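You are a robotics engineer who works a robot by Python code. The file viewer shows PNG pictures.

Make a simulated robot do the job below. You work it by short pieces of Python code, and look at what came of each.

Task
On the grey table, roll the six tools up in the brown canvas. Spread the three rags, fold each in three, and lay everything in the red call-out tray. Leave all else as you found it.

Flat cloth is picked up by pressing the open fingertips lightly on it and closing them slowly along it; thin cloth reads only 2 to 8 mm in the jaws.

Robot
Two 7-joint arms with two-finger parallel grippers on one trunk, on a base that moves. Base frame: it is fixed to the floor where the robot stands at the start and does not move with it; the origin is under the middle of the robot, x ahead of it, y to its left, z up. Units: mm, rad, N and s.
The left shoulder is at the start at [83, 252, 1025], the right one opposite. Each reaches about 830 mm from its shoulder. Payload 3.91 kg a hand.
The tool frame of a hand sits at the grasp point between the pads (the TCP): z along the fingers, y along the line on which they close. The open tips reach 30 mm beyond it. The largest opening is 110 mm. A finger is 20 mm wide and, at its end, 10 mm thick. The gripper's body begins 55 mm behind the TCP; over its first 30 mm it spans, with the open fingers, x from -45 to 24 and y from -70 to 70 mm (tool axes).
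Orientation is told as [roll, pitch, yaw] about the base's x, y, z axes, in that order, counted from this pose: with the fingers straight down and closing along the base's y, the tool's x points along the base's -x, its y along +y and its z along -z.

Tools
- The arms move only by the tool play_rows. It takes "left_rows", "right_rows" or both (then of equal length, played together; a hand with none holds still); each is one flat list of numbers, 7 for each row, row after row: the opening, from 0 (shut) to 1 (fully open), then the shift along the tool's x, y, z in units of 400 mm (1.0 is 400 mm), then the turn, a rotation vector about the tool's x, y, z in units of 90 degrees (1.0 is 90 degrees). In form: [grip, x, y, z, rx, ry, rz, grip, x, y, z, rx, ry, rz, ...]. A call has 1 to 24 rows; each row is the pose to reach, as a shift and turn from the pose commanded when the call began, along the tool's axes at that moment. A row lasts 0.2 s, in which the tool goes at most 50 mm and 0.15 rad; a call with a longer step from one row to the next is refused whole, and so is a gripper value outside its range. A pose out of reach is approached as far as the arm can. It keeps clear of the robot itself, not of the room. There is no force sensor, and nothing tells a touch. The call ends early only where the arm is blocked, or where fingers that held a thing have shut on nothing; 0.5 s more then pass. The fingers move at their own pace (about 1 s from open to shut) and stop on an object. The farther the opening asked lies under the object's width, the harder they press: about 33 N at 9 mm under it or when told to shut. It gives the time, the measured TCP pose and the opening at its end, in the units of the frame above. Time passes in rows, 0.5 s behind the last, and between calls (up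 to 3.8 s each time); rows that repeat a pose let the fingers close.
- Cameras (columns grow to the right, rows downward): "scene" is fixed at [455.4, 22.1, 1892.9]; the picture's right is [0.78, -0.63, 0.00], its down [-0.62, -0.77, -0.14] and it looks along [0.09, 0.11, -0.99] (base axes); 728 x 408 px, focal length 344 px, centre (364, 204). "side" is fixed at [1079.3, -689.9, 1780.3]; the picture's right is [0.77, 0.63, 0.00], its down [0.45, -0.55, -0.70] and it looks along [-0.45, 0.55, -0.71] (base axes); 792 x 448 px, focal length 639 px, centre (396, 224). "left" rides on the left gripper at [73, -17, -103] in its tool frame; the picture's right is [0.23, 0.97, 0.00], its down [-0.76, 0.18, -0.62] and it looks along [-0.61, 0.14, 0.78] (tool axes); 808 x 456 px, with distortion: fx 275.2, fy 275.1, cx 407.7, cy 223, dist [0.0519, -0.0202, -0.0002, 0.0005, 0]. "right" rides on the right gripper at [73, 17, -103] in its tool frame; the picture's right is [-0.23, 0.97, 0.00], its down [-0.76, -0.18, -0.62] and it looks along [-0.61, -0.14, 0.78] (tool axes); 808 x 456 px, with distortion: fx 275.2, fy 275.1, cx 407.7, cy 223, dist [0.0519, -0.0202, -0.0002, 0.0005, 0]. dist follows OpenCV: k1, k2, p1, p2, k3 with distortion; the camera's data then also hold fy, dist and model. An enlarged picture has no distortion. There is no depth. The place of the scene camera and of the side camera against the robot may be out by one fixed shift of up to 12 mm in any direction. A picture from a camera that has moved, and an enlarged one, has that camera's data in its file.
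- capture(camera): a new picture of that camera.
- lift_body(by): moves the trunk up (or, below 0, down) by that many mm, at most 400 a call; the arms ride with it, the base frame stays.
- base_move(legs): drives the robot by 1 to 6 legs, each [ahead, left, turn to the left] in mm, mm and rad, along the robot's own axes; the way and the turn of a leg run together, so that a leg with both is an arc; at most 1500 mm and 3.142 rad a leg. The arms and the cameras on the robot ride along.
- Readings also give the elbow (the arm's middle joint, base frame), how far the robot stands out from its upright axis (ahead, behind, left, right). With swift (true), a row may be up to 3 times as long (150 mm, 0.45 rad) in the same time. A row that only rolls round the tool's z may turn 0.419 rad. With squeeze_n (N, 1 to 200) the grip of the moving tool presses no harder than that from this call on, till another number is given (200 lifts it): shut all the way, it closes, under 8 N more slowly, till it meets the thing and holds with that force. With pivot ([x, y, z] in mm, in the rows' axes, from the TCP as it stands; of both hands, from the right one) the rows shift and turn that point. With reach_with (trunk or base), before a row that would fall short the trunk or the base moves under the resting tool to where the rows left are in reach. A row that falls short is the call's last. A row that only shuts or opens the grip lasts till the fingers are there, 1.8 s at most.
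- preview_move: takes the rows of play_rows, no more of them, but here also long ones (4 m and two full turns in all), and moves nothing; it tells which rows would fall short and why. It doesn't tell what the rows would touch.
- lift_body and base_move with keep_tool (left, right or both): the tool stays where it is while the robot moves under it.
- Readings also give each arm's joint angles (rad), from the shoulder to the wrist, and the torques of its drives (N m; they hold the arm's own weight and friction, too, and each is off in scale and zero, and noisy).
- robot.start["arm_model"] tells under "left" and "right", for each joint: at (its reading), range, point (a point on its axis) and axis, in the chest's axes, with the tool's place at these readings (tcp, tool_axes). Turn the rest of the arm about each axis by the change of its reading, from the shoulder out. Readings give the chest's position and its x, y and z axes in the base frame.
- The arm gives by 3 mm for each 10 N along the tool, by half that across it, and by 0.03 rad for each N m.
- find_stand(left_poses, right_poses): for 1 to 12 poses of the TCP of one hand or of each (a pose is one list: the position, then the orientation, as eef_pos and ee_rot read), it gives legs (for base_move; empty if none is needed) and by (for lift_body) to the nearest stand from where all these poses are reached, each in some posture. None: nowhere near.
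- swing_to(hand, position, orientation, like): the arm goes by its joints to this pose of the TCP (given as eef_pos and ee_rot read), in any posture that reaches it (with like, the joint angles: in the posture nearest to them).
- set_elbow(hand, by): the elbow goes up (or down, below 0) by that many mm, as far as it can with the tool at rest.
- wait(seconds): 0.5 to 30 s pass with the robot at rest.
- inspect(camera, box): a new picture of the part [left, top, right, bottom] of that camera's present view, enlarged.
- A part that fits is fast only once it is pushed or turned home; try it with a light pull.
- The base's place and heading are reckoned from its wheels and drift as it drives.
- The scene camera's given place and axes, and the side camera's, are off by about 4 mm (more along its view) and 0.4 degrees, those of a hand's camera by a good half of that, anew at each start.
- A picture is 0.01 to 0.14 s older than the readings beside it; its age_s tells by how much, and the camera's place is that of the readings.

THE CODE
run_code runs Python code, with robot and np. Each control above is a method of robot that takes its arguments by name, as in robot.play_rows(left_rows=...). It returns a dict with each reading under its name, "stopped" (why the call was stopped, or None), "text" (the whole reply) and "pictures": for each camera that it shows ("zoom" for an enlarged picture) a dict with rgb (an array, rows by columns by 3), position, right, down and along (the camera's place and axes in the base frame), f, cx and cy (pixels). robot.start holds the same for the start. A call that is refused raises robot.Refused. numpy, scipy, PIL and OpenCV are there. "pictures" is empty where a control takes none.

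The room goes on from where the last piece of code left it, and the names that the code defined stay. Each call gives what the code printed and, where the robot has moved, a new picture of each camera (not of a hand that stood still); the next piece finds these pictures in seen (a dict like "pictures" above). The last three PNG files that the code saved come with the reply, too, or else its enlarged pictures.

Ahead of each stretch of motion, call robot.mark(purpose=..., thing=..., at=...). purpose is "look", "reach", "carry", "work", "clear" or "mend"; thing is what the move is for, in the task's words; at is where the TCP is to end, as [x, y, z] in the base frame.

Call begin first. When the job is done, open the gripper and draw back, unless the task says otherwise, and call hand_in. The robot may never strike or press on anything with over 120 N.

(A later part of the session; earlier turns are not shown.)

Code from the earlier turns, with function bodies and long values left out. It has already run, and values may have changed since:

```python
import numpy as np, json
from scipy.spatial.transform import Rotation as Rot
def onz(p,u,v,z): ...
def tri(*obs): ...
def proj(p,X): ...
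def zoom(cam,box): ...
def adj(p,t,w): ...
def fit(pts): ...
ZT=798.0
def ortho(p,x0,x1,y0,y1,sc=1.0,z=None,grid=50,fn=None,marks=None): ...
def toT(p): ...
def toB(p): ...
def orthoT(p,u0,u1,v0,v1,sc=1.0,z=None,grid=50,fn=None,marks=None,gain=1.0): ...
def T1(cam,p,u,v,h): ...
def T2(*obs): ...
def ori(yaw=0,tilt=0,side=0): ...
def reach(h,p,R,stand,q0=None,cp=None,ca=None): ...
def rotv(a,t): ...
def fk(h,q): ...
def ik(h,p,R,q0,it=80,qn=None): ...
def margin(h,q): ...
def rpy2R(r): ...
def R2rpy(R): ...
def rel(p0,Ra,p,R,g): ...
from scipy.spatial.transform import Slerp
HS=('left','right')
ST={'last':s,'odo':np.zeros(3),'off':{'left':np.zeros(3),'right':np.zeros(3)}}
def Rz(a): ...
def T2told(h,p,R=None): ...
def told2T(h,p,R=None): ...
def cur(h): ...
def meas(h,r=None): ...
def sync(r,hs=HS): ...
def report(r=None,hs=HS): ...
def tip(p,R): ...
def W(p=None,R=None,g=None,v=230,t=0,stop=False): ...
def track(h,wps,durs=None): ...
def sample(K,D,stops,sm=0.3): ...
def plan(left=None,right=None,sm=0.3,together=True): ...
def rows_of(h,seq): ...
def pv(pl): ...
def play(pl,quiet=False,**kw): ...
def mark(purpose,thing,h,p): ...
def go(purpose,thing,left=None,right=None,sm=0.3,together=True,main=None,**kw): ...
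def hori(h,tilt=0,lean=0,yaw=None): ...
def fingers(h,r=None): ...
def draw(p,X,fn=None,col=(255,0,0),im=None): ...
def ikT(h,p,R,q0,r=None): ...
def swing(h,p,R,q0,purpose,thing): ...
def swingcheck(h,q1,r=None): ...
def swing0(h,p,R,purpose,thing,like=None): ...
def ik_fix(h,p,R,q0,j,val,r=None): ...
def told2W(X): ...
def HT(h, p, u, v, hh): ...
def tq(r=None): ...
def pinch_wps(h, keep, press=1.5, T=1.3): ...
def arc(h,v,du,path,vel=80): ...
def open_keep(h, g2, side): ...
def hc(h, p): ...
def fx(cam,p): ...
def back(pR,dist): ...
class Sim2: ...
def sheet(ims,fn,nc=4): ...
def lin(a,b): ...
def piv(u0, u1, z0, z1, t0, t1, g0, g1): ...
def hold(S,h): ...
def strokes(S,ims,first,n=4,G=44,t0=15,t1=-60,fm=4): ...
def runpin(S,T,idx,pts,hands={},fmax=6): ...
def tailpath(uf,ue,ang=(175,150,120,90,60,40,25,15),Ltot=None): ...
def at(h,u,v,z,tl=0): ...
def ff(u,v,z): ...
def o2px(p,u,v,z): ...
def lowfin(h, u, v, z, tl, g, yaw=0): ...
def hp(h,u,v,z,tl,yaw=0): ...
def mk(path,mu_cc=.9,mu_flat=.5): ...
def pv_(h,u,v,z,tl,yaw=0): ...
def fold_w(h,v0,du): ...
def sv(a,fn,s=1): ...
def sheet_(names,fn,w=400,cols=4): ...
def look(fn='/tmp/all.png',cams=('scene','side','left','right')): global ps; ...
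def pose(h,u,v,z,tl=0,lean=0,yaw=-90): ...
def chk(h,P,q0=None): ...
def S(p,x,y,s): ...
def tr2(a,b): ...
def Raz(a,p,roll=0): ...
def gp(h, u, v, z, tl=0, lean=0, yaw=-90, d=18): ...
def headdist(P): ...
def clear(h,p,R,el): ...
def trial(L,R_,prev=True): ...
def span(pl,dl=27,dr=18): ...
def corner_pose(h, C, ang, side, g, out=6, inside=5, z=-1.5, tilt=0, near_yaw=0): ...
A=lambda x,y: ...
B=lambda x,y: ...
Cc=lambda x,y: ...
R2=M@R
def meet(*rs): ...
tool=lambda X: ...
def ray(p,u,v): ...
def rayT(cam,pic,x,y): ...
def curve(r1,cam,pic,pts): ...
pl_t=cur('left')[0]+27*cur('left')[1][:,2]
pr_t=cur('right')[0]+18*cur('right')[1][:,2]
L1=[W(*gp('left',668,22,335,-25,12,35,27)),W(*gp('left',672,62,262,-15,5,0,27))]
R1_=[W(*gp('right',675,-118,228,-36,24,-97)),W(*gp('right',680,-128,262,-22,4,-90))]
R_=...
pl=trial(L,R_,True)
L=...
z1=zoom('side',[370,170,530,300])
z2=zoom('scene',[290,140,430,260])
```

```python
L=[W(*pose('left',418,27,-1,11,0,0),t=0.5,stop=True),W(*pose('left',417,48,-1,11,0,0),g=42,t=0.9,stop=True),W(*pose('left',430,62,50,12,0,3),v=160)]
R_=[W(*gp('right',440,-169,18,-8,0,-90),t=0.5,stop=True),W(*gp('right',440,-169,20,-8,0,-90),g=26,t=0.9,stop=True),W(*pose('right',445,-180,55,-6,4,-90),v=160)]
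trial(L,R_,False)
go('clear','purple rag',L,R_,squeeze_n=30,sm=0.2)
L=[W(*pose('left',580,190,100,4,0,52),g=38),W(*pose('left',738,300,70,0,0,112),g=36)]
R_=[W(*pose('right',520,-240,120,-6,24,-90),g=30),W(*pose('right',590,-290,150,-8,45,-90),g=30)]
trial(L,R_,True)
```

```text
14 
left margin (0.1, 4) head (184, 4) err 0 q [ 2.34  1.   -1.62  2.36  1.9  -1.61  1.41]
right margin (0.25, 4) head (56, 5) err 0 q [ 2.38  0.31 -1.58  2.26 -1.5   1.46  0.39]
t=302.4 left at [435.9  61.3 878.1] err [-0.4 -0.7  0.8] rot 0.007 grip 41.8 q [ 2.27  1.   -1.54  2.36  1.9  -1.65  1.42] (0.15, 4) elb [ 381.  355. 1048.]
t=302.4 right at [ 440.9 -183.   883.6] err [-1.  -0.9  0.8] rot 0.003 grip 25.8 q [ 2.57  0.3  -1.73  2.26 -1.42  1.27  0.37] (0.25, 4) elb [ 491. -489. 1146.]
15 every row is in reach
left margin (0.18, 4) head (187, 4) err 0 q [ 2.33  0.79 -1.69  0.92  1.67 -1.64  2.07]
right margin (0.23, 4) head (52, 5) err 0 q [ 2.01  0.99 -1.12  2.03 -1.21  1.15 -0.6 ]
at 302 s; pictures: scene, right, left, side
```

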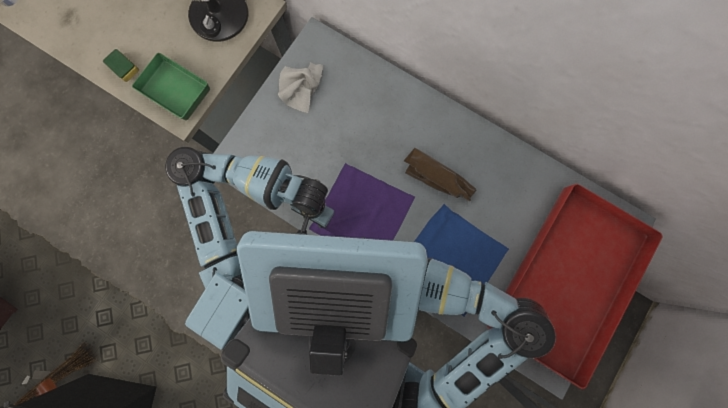

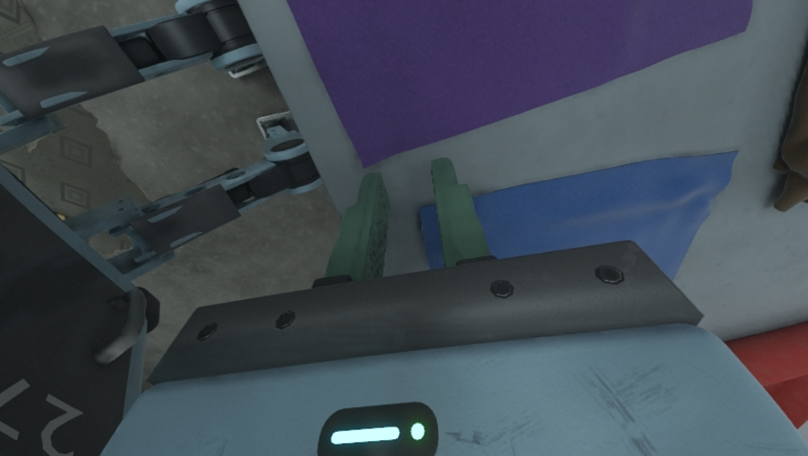

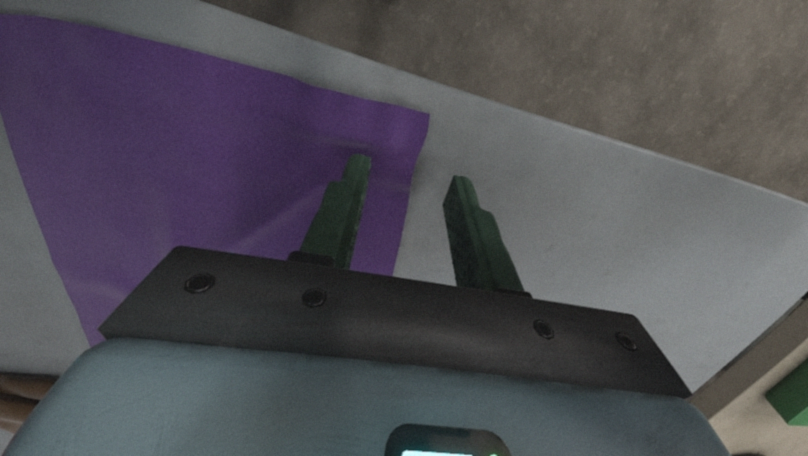

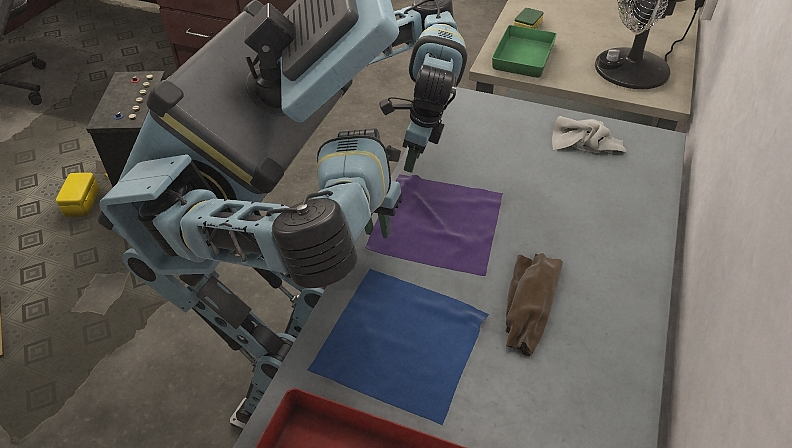

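```python
R_=[W(*pose('right',500,-195,130,-20,14,-93),g=36),W(tip([600,-150,ZT+205],Raz(50,35)),Raz(50,35),g=40)]
trial(L,R_,False)
go('reach','white rag',L,R_,main='left',squeeze_n=30)
Lp=robot.capture(camera='left')['pictures']['left']; zc=zoom('side',[540,100,640,170])
sv(np.hstack([orthoT(fx('left',Lp),680,820,240,380,5,z=ZT+1,grid=10,gain=1.1),orthoT(fx('side',zc),680,820,240,380,5,z=ZT+1,grid=10,gain=1.1)]),'/tmp/o.png')
```

```text
15 
left margin (0.18, 4) head (187, 4) err 0 q [ 2.33  0.79 -1.69  0.92  1.67 -1.64  2.07]
right margin (0.2, 4) head (18, 4) err 0 q [ 2.16  0.59 -1.2   2.21 -2.02  1.18  0.82]
t=305.9 left at [737.3 300.3 897.1] err [-0.7  0.3 -0.9] rot 0.007 grip 35.7 q [ 2.31  0.79 -1.65  0.92  1.64 -1.65  2.08] (0.36, 6) elb [ 430.  307. 1061.]
t=305.9 right at [ 584.2 -170.2 1020.2] err [ 0.  -1.4 -0. ] rot 0.008 grip 39.7 q [ 2.42  0.65 -1.48  2.22 -1.98  0.95  0.94] (0.3, 4) elb [ 463. -597. 1098.]
at 306 s; pictures: scene, right, left, side, o.png
```

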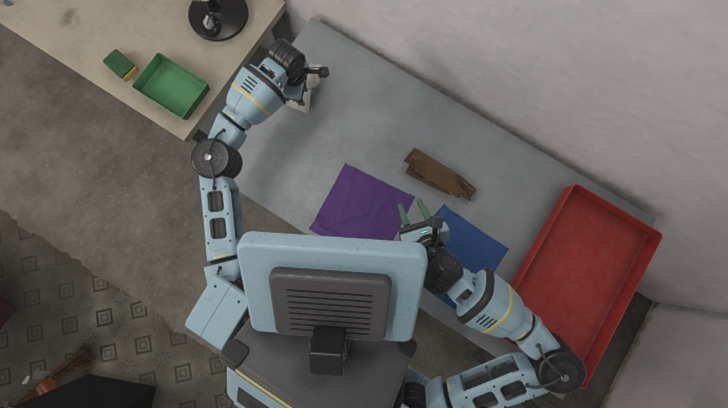

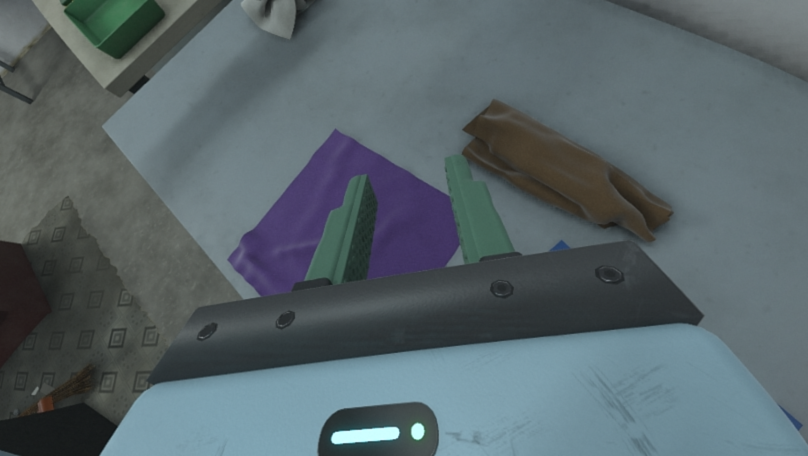

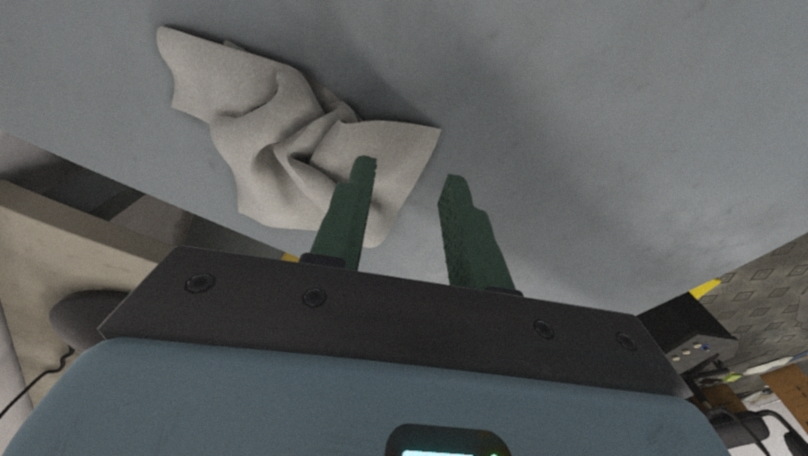

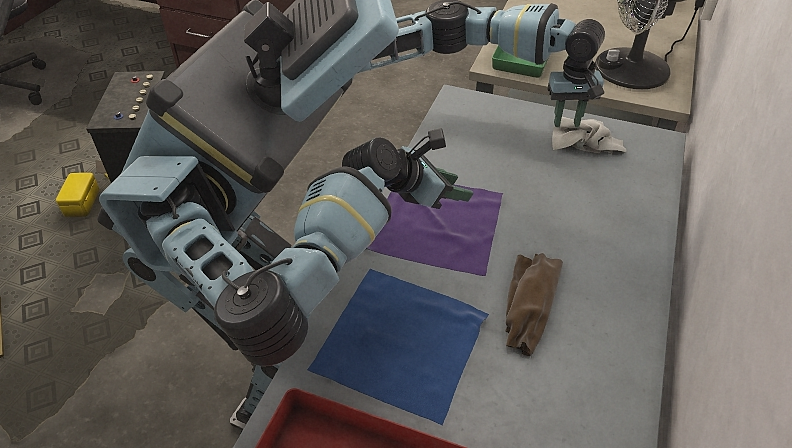

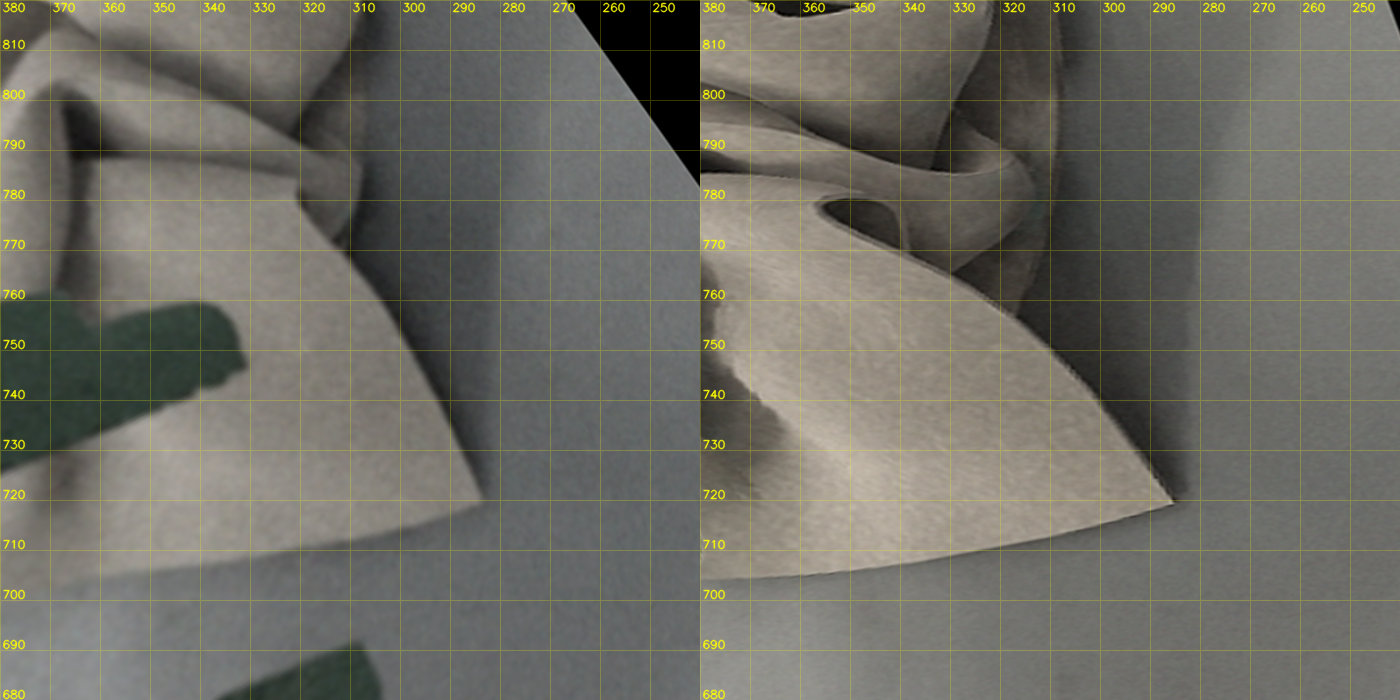

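```python
p,R,e=corner_pose('left',(719.5,284),23,1,32,7,6,-1.0,1,112)
go('reach','corner of the white rag',left=[W(p+[0,0,22],R,g=32,v=150),W(p,v=60,stop=True),W(p+[0,0,-1.5]+e*12,g=0,t=1.4,stop=True)],squeeze_n=30)
Lq=zoom('left',[280,90,540,236]); zc=zoom('side',[540,105,640,165])
sv(np.clip(Lq['rgb']*1.6,0,255),'/tmp/z2.png',1.0); sv(np.clip(zc['rgb']*1.2,0,255),'/tmp/z3.png',1.0)
```

```text
t=314.1 left at [748.2 301.6 829.4] err [-0.7 -1.4  3.9] rot 0.005 grip 2.3 q [ 2.17  0.77 -1.62  0.88  1.6  -1.52  2.07] (0.49, 6) elb [ 437.  303. 1028.]
at 314 s; pictures: scene, left, side, z2.png, z3.png
```

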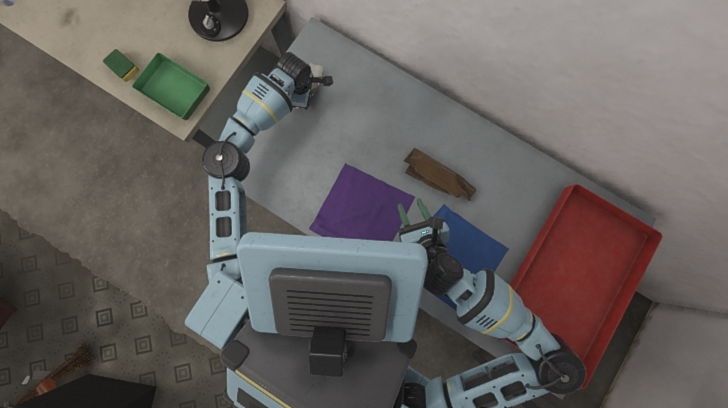

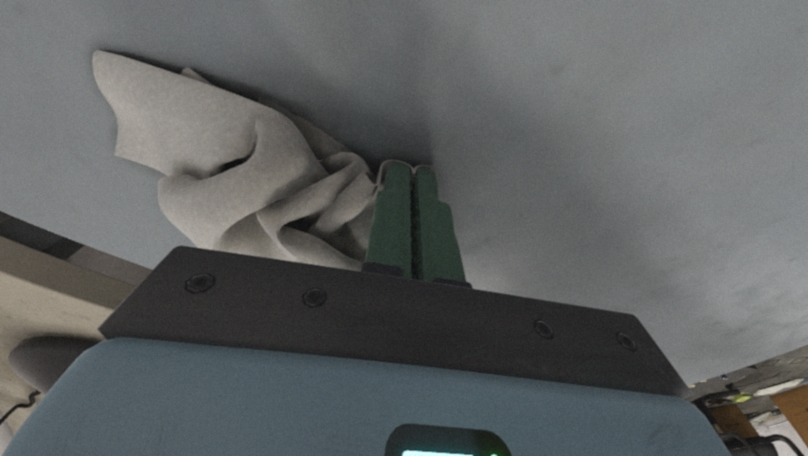

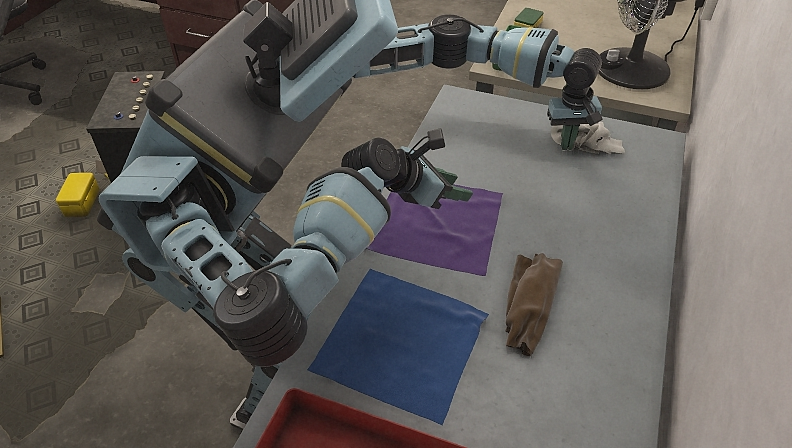

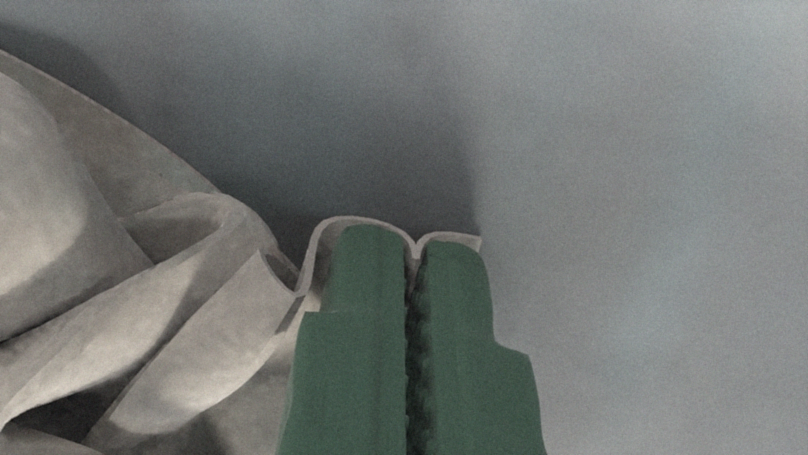

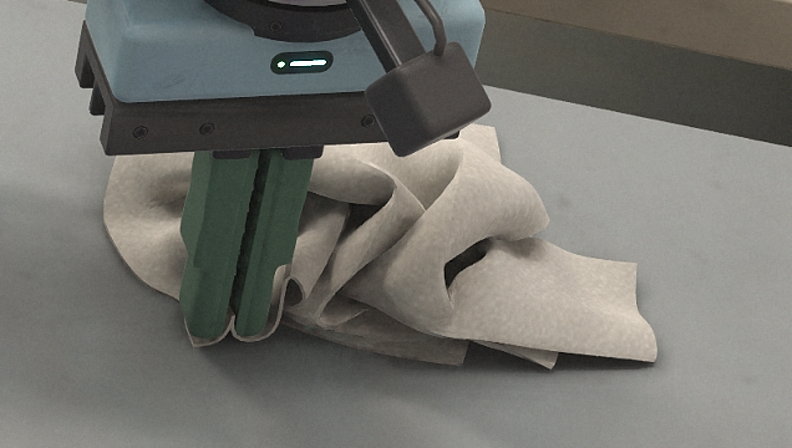

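```python
p,R,_=cur('left')
def slerp(A_,B_,t): return Slerp([0,1],Rot.from_matrix([A_,B_]))(t).as_matrix()
L=[W(p+[0,0,7],t=0.4),W(tip([735,295,ZT+170],slerp(R,R2,0.3)),slerp(R,R2,0.3),v=200),W(tip([700,215,ZT+350],slerp(R,R2,0.75)),slerp(R,R2,0.75),v=230),W(tip([672,80,ZT+388],R2),R2,v=200),W(tip([662,-45,ZT+384],R2),R2,v=150)]
pl=plan(L,None)
def safe(L,R_,hmin=25,mmin=0.05):
    pl=plan(L,R_); r=ST['last']; cp=np.array(r['chest position']); ca=np.array(r['chest axes']).T; ok=True
    for h in pl:
        q=np.array(r[h+'_joint angles']); w=(9,0); c=(999,0); em=0
        for a in pl[h]:
            p,Q=T2told(h,a[0],a[1]); q,ep,er,pts=ik(h,ca.T@(p-cp),ca.T@Q,q); w=min(w,margin(h,q)); em=max(em,ep)
            c=min(c,clear(h,a[0],a[1],told2T(h,ca@pts[3]+cp)))
        print(h,'margin',w,'head',c,'err %.0f'%em); ok&=(c[0]>=hmin and w[0]>=mmin and em<3)
    if not ok: raise RuntimeError('path not safe')
    return pl
safe(L,None)
go('carry','white rag, to spread it',L,None,squeeze_n=30)
```

```text
left margin (0.18, 6) head (52, 5) err 0
t=318.5 left at [ 648.1  -39.8 1208.5] err [0.7 1.4 0.6] rot 0.005 grip 2.3 q [ 2.8   0.47 -1.4   1.43  1.73 -1.7   2.24] (0.16, 1) elb [ 425.  216. 1215.]
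at 318 s; pictures: scene, left, side
```

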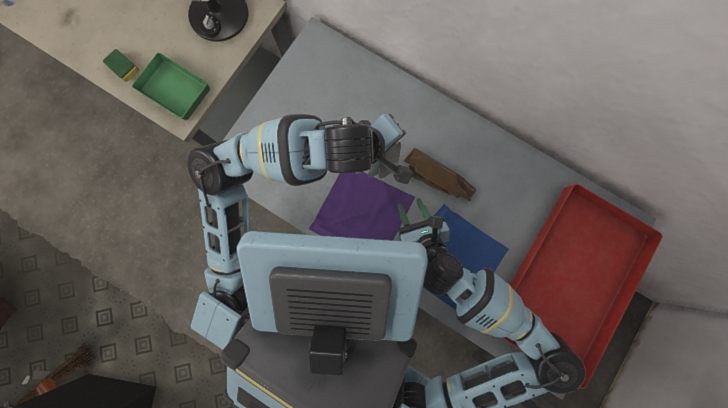

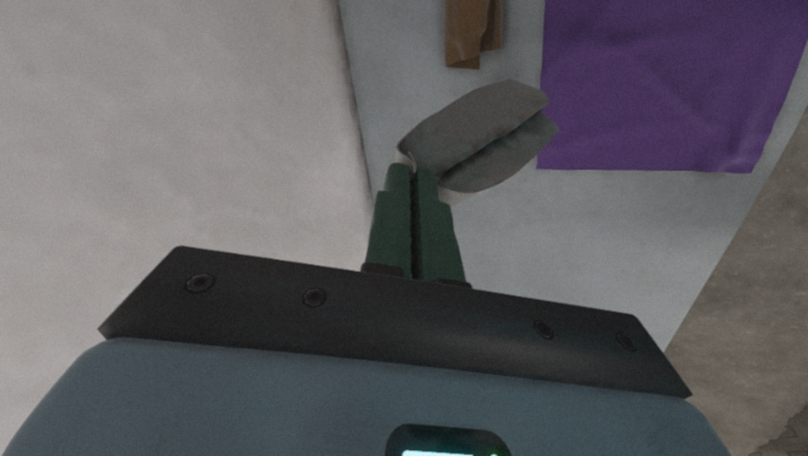

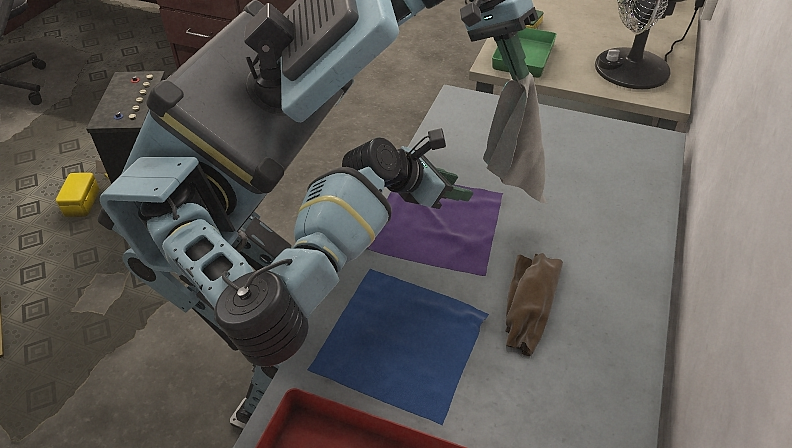

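```python
Rq=zoom('right',[180,0,600,237]); z1=zoom('side',[400,55,640,225]); z3=zoom('left',[360,30,640,225])
sv(np.clip(z1['rgb']*1.2,0,255),'/tmp/z1.png',1.4); sv(np.clip(z3['rgb']*1.4,0,255),'/tmp/z2.png',1.4); sv(np.clip(Rq['rgb']*1.6,0,255),'/tmp/z3.png',1.3)
```

```text
at 320 s; pictures: z1.png, z2.png, z3.png
```

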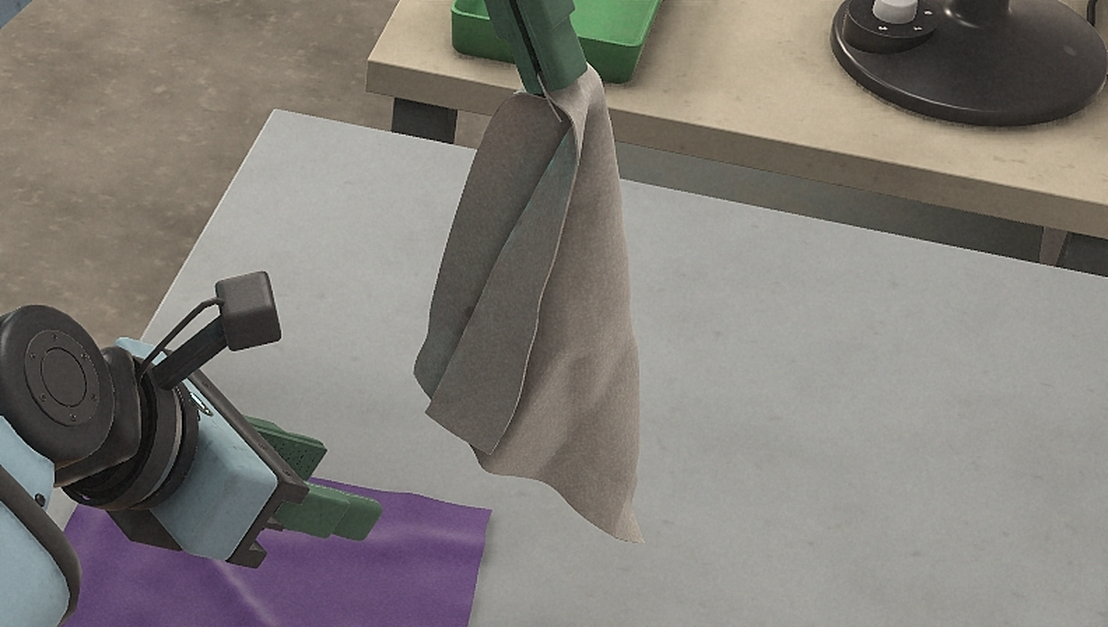

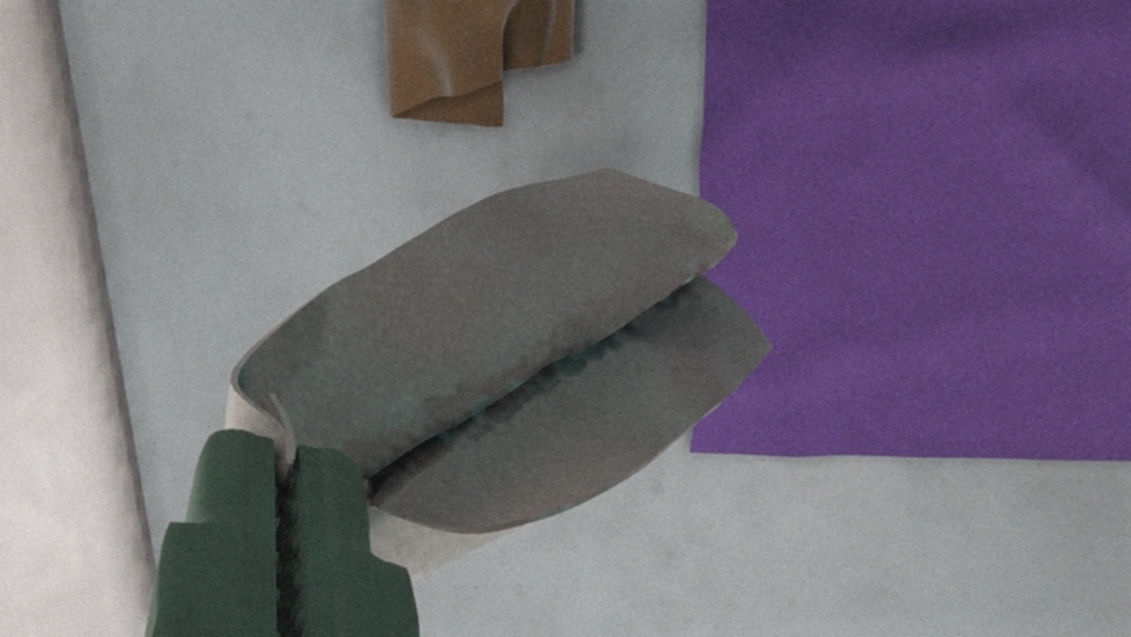

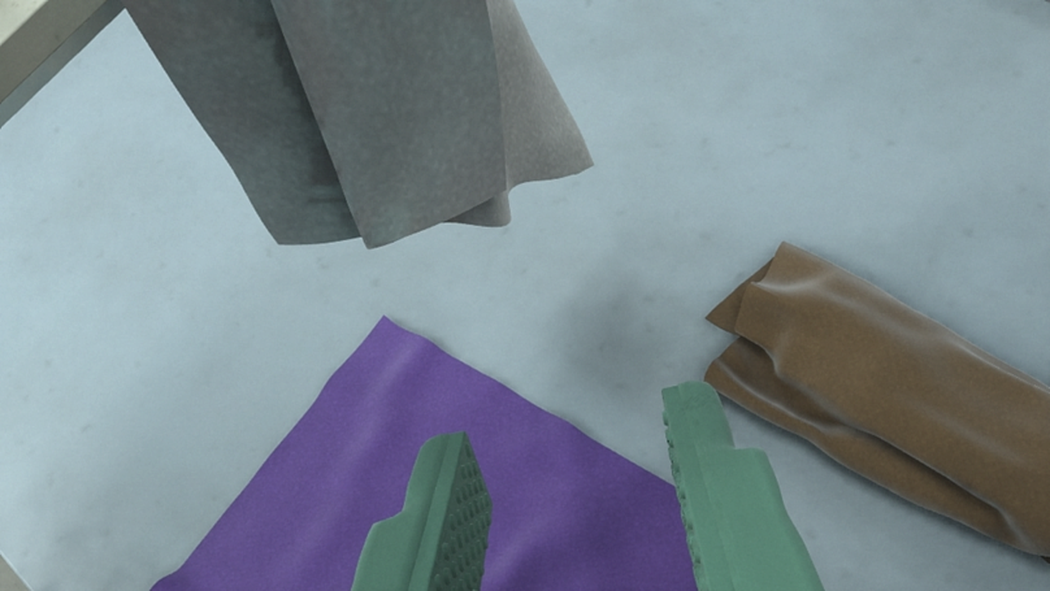

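```python
A=lambda x,y:rayT('side',z1,x/1.4,y/1.4); B=lambda x,y:rayT('right',Rq,x/1.3,y/1.3); Cc=lambda x,y:rayT('left',z3,x/1.4,y/1.4)
def show(nm,*rs): X,e=meet(*rs); print(nm,(X-[0,0,ZT]).round(),round(e,1)); return X
show('C',A(491,454),B(505,190)); show('C',A(491,454),Cc(608,168)); show('C',B(505,190),Cc(608,168))
show('fold',A(426,412),B(368,248)); show('fold',A(426,412),Cc(737,237))
show('D',A(414,372),B(278,243)); show('D',A(414,372),Cc(771,347))
show('low',A(643,542),B(593,166)); show('midfold',A(490,473),B(508,224))
for a in [(520,400),(535,340),(550,270)]:
    X,e=curve(A(*a),'left',z3,np.array([(608,168),(500,190),(450,215),(370,265),(320,292),(235,375)])/1.4); print('edge b',(X-[0,0,ZT]).round(),round(e,1))
X,e=curve(B(395,238),'side',z1,np.array([(426,412),(491,454)])/1.4); print((X-[0,0,ZT]).round(),e)
X,e=curve(B(330,241),'side',z1,np.array([(414,372),(430,400)])/1.4); print('D bottom',(X-[0,0,ZT]).round(),e)
X,e=curve(B(228,162),'side',z1,np.array([(414,372),(430,320),(440,260)])/1.4); print('D edge',(X-[0,0,ZT]).round(),e)
z2=zoom('scene',[350,125,430,200]); sv(np.clip(z2['rgb']*1.4,0,255),'/tmp/z2.png',1.3)
```

```text
C [659. -76. 181.] 4.7
C [659. -66. 178.] 0.8
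C [663. -66. 163.] 2.0
fold [620. -57. 183.] 4.3
fold [619. -46. 179.] 0.5
D [605. -23. 178.] 5.4
D [604. -14. 177.] 0.2
low [739. -19.  92.] 7.7
midfold [659. -71. 164.] 4.7
edge b [670. -68. 219.] 0.1
edge b [672. -69. 258.] 0.1
edge b [674. -66. 299.] 0.0
[648.   4. 115.] 2.7264455527729776
D bottom [617. -33. 172.] 3.9630189823420237
D edge [609. -26. 202.] 0.029886998871953653
at 322 s; pictures: z2.png
```

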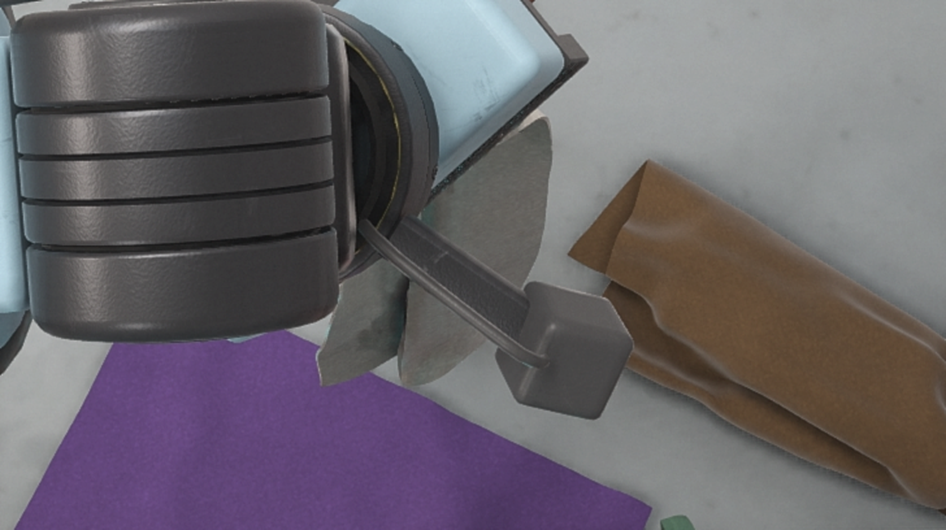

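```python
p,R,_=cur('left'); apex=p+30*R[:,2]; M=Rz(np.radians(-75)); ap2=np.array([632,-42,apex[2]])
R3=M@R; Cn=ap2+M@(np.array([659,-66,ZT+178])-apex); print(Cn-[0,0,ZT])
Rg=Raz(77,20); pre=Cn+[0,-8,0]-Rg@np.array([-20,8,85]); print(pre)
L=[W(tip(ap2,R3),R3)]; R_=[W(pre,Rg,g=30,v=170)]
safe(L,R_)
go('reach','second corner of the white rag',L,R_,main='right',squeeze_n=30)
```

```text
[610.94 -44.54 178.  ]
[ 586.72 -121.9  1023.87]
left margin (0.18, 6) head (55, 5) err 0
right margin (0.3, 4) head (53, 4) err 0
t=324.9 left at [ 632.9  -25.6 1208.6] err [0.9 1.4 0.7] rot 0.010 grip 2.3 q [ 2.6   0.46 -1.13  1.14  2.08 -1.87  0.91] (0.14, 6) elb [ 455.  216. 1166.]
t=324.9 right at [ 586.1 -123.2 1024.3] err [-0.6 -1.3  0.4] rot 0.003 grip 29.8 q [ 2.26  0.65 -1.46  2.05 -1.61  0.46  0.2 ] (0.46, 4) elb [ 472. -595. 1052.]
at 325 s; pictures: scene, right, left, side
```

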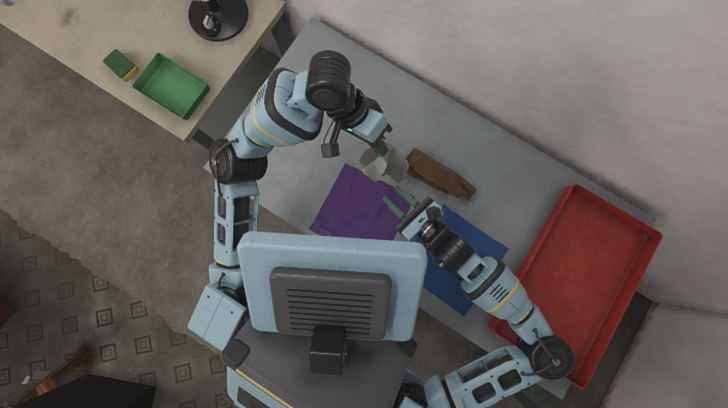

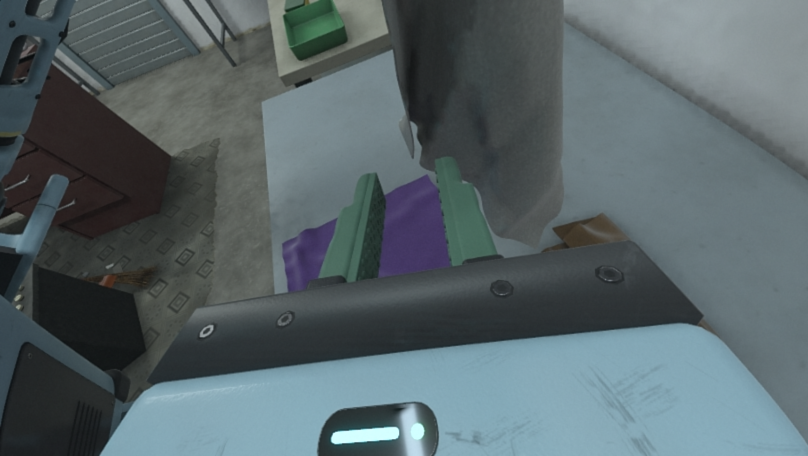

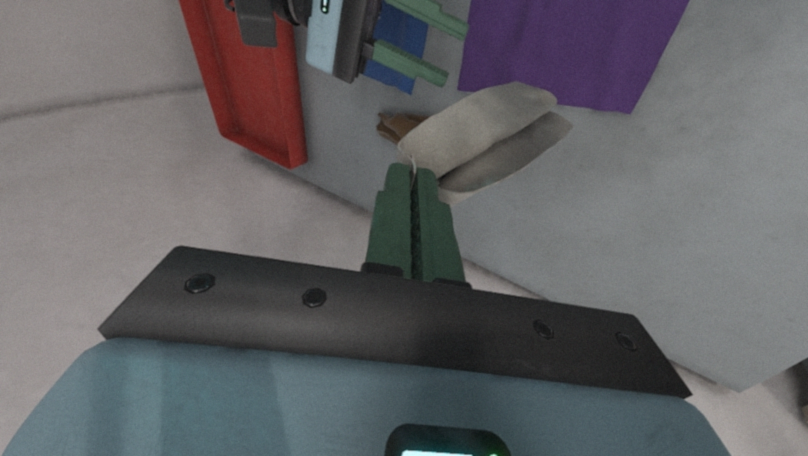

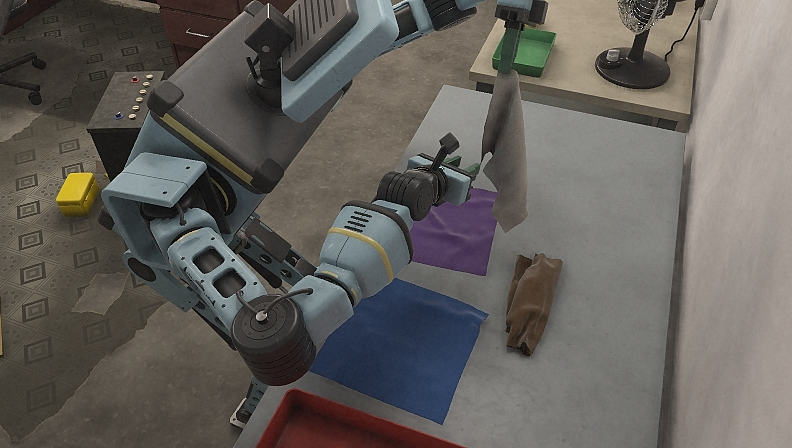

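```python
Rq=zoom('right',[250,0,610,203]); z1=zoom('side',[380,55,620,235]); z3=zoom('left',[360,0,640,205]); z2=zoom('scene',[335,125,445,215])
sv(np.vstack([np.clip(z1['rgb'][:408,:728]*1.2,0,255),np.clip(z2['rgb']*1.3,0,255)]),'/tmp/z1.png',1.4); sv(np.clip(z3['rgb']*1.4,0,255),'/tmp/z2.png',1.4); sv(np.clip(Rq['rgb']*1.6,0,255),'/tmp/z3.png',1.3)
```

```text
at 327 s; pictures: z1.png, z2.png, z3.png
```

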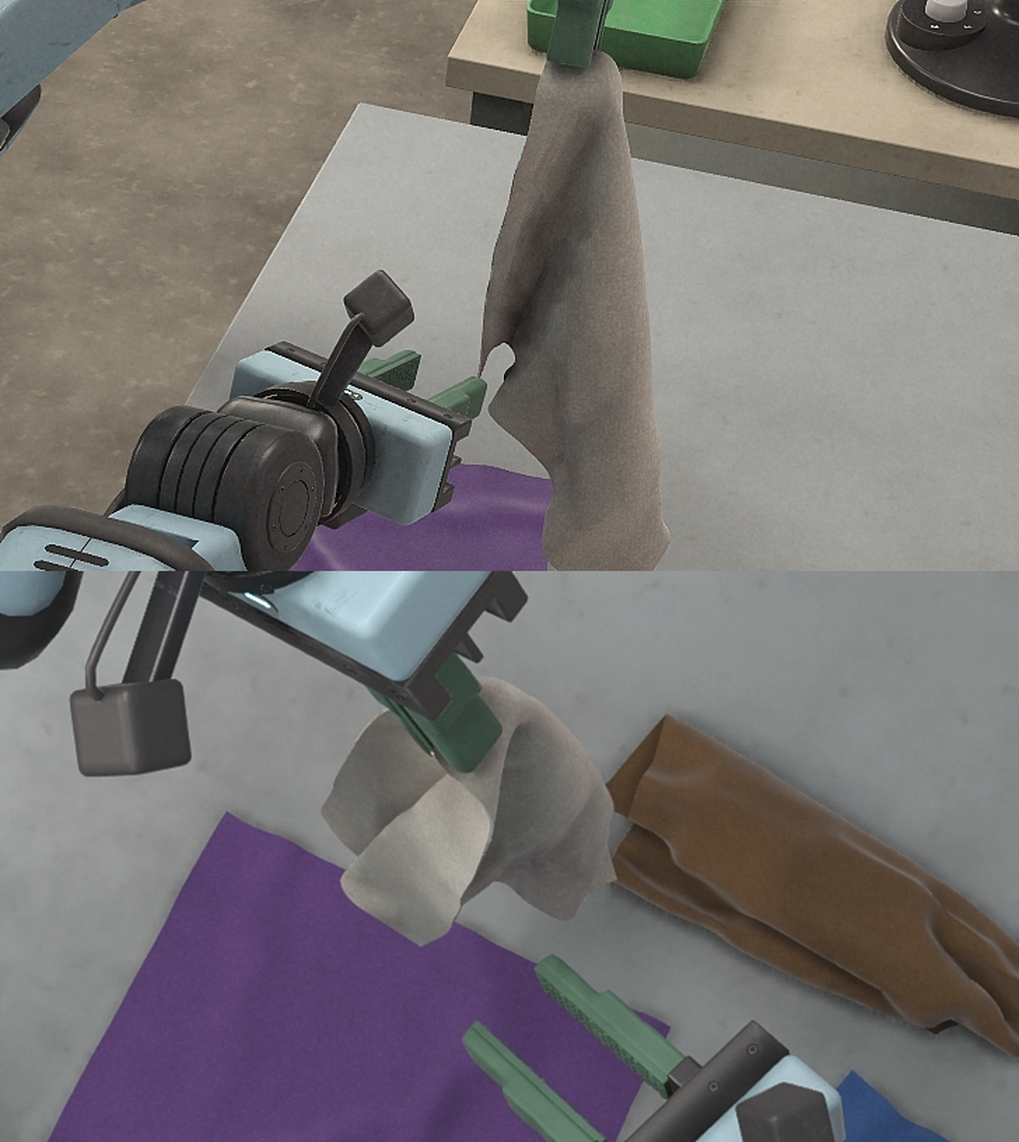

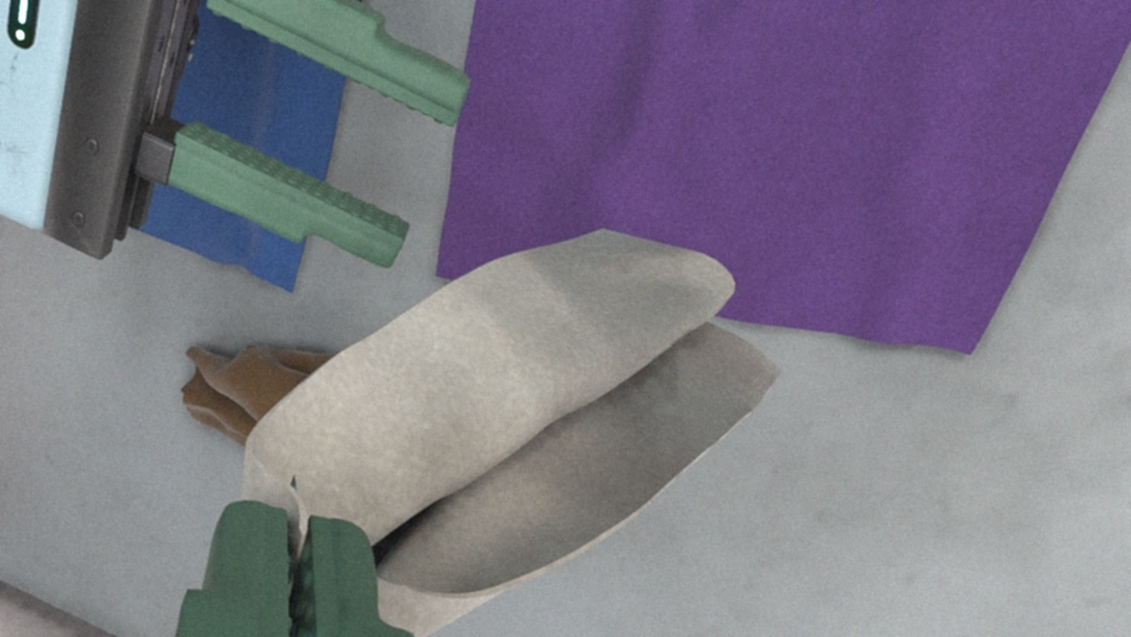

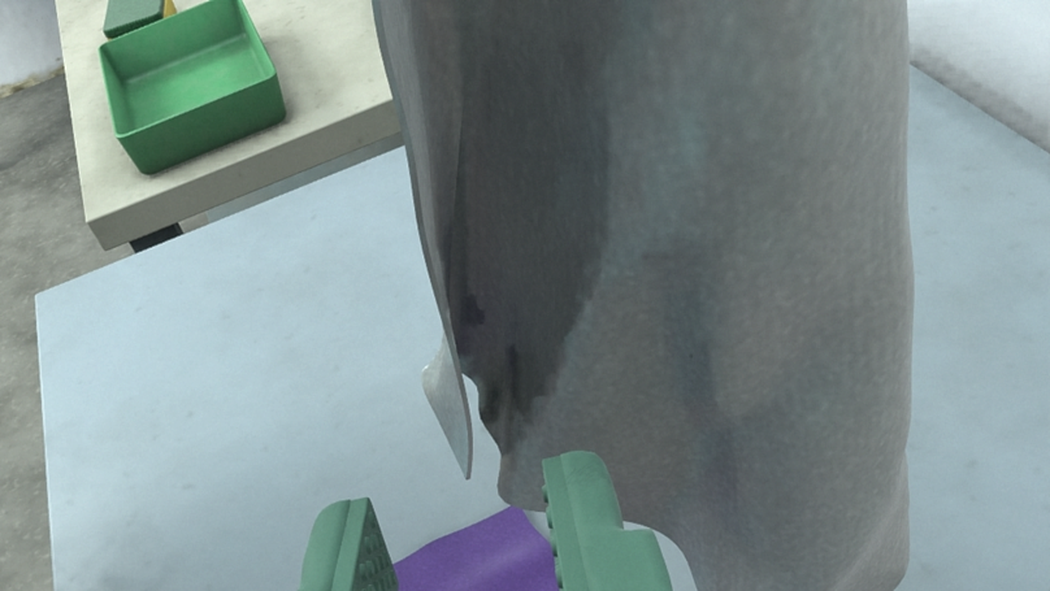

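```python
p,R=meas('right'); tool=lambda X:(R.T@(X-p)).round(1)
A=lambda x,y:rayT('side',z1,x/1.4,y/1.4); B=lambda x,y:rayT('right',Rq,x/1.3,y/1.3); Cc=lambda x,y:rayT('left',z3,x/1.4,y/1.4); D=lambda x,y:rayT('scene',z2,x/1.4,(y-571)/1.4)
X=show('C',D(422,946),Cc(603,230)); print(tool(X))
X=show('C',D(422,946),A(479,378)); print(tool(X))
X=show('C',D(422,946),B(469,479)); print(tool(X))
X=show('Lfinger',D(476,1022),A(418,351)); print(tool(X))
X=show('Rfinger',D(548,956),A(486,379)); print(tool(X))
for nm,px in [('C',(469,479)),('edge',(463,400)),('edge',(445,330)),('F2',(545,400)),('F1',(424,370)),('Lin',(368,498)),('Rin',(543,460))]:
    o,d=B(*px); o=R.T@(o-p); d=R.T@d; print(nm,[(o+d*(zz-o[2])/d[2]).round(1) for zz in ((30,) if 'in' in nm else (80,90,100))])
```

```text
C [606. -48. 170.] 0.0
[-26.4   2.   92. ]
C [604. -49. 185.] 1.5
[-12.9   0.9  86.1]
C [607. -48. 164.] 0.3
[-32.3   2.9  94.8]
Lfinger [580. -88. 227.] 0.5
[ 11.9 -14.2  30.7]
Rfinger [619. -98. 227.] 0.3
[11.3 26.3 30.2]
C [array([-25.1,   4.2,  80. ]), array([-30. ,   3.1,  90. ]), array([-35. ,   2.1, 100. ])]
edge [array([-4.7,  7.4, 80. ]), array([-8.6,  6.5, 90. ]), array([-12.5,   5.6, 100. ])]
edge [array([11.9,  7.1, 80. ]), array([ 9. ,  6.2, 90. ]), array([  6. ,   5.3, 100. ])]
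F2 [array([-9.2, 26.3, 80. ]), array([-13.3,  26.4,  90. ]), array([-17.4,  26.5, 100. ])]
F1 [array([ 4.3,  0.2, 80. ]), array([ 0.9, -1. , 90. ]), array([ -2.5,  -2.3, 100. ])]
Lin [array([  0.3, -10. ,  30. ])]
Rin [array([ 0.4, 23.4, 30. ])]
at 327 s; pictures: none, as the robot has not moved
```

```python
def rayT(cam,pic,x,y):
    o,d=ray(pic if cam in HS else fx(cam,pic),x,y); q=o+100*d
    o,q=(told2T(cam,o),told2T(cam,q)) if cam in HS else (toT(o),toT(q))
    d=q-o; return o,d/np.linalg.norm(d)
for nm,px in [('C',(469,479)),('edge',(463,400)),('edge',(445,330)),('F2',(545,400)),('F1',(424,370)),('Lin',(368,498)),('Rin',(543,460))]:
    o,d=B(*px); o=R.T@(o-p); d=R.T@d; print(nm,[(o+d*(zz-o[2])/d[2]).round(1) for zz in ((30,) if 'in' in nm else (80,90,100))])
```

```text
C [array([-18.1,  -1.3,  80. ]), array([-23. ,  -2.4,  90. ]), array([-28. ,  -3.4, 100. ])]
edge [array([ 1.8,  1.8, 80. ]), array([-2.1,  0.9, 90. ]), array([ -6.,   0., 100.])]
edge [array([18.1,  1.5, 80. ]), array([15.1,  0.6, 90. ]), array([ 12.1,  -0.3, 100. ])]
F2 [array([-2.5, 20.2, 80. ]), array([-6.7, 20.4, 90. ]), array([-10.8,  20.5, 100. ])]
F1 [array([10.6, -5.2, 80. ]), array([ 7.2, -6.5, 90. ]), array([  3.8,  -7.7, 100. ])]
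Lin [array([  7.2, -14.9,  30. ])]
Rin [array([ 7.3, 17.4, 30. ])]
at 327 s; pictures: none, as the robot has not moved
```

```python
p,R,_=cur('right'); q1=p+R@np.array([-2,-8,30]); q=p+R@np.array([-3,-8.5,77])
go('reach','second corner of the white rag',right=[W(q1,g=26,v=100),W(q,g=26,v=90,stop=True),W(q+R@np.array([0,4,0]),g=0,t=0.5,stop=True)],squeeze_n=30)
Rq=zoom('right',[230,0,590,203]); z3=zoom('left',[380,20,620,190]); z2=zoom('scene',[345,135,435,205])
sv(np.clip(Rq['rgb']*1.6,0,255),'/tmp/z3.png',1.2); sv(np.vstack([np.clip(z3['rgb'][:408,:728]*1.4,0,255),np.clip(z2['rgb']*1.3,0,255)]),'/tmp/z2.png',1.2)
```

```text
t=330.2 right at [598.1 -52.5 995. ] err [-0.3 -1.1  0.3] rot 0.005 grip 1.9 q [ 2.22  0.43 -1.52  1.91 -1.83  0.42  0.35] (0.61, 4) elb [ 504. -530. 1042.]
at 330 s; pictures: scene, right, side, z3.png, z2.png
```

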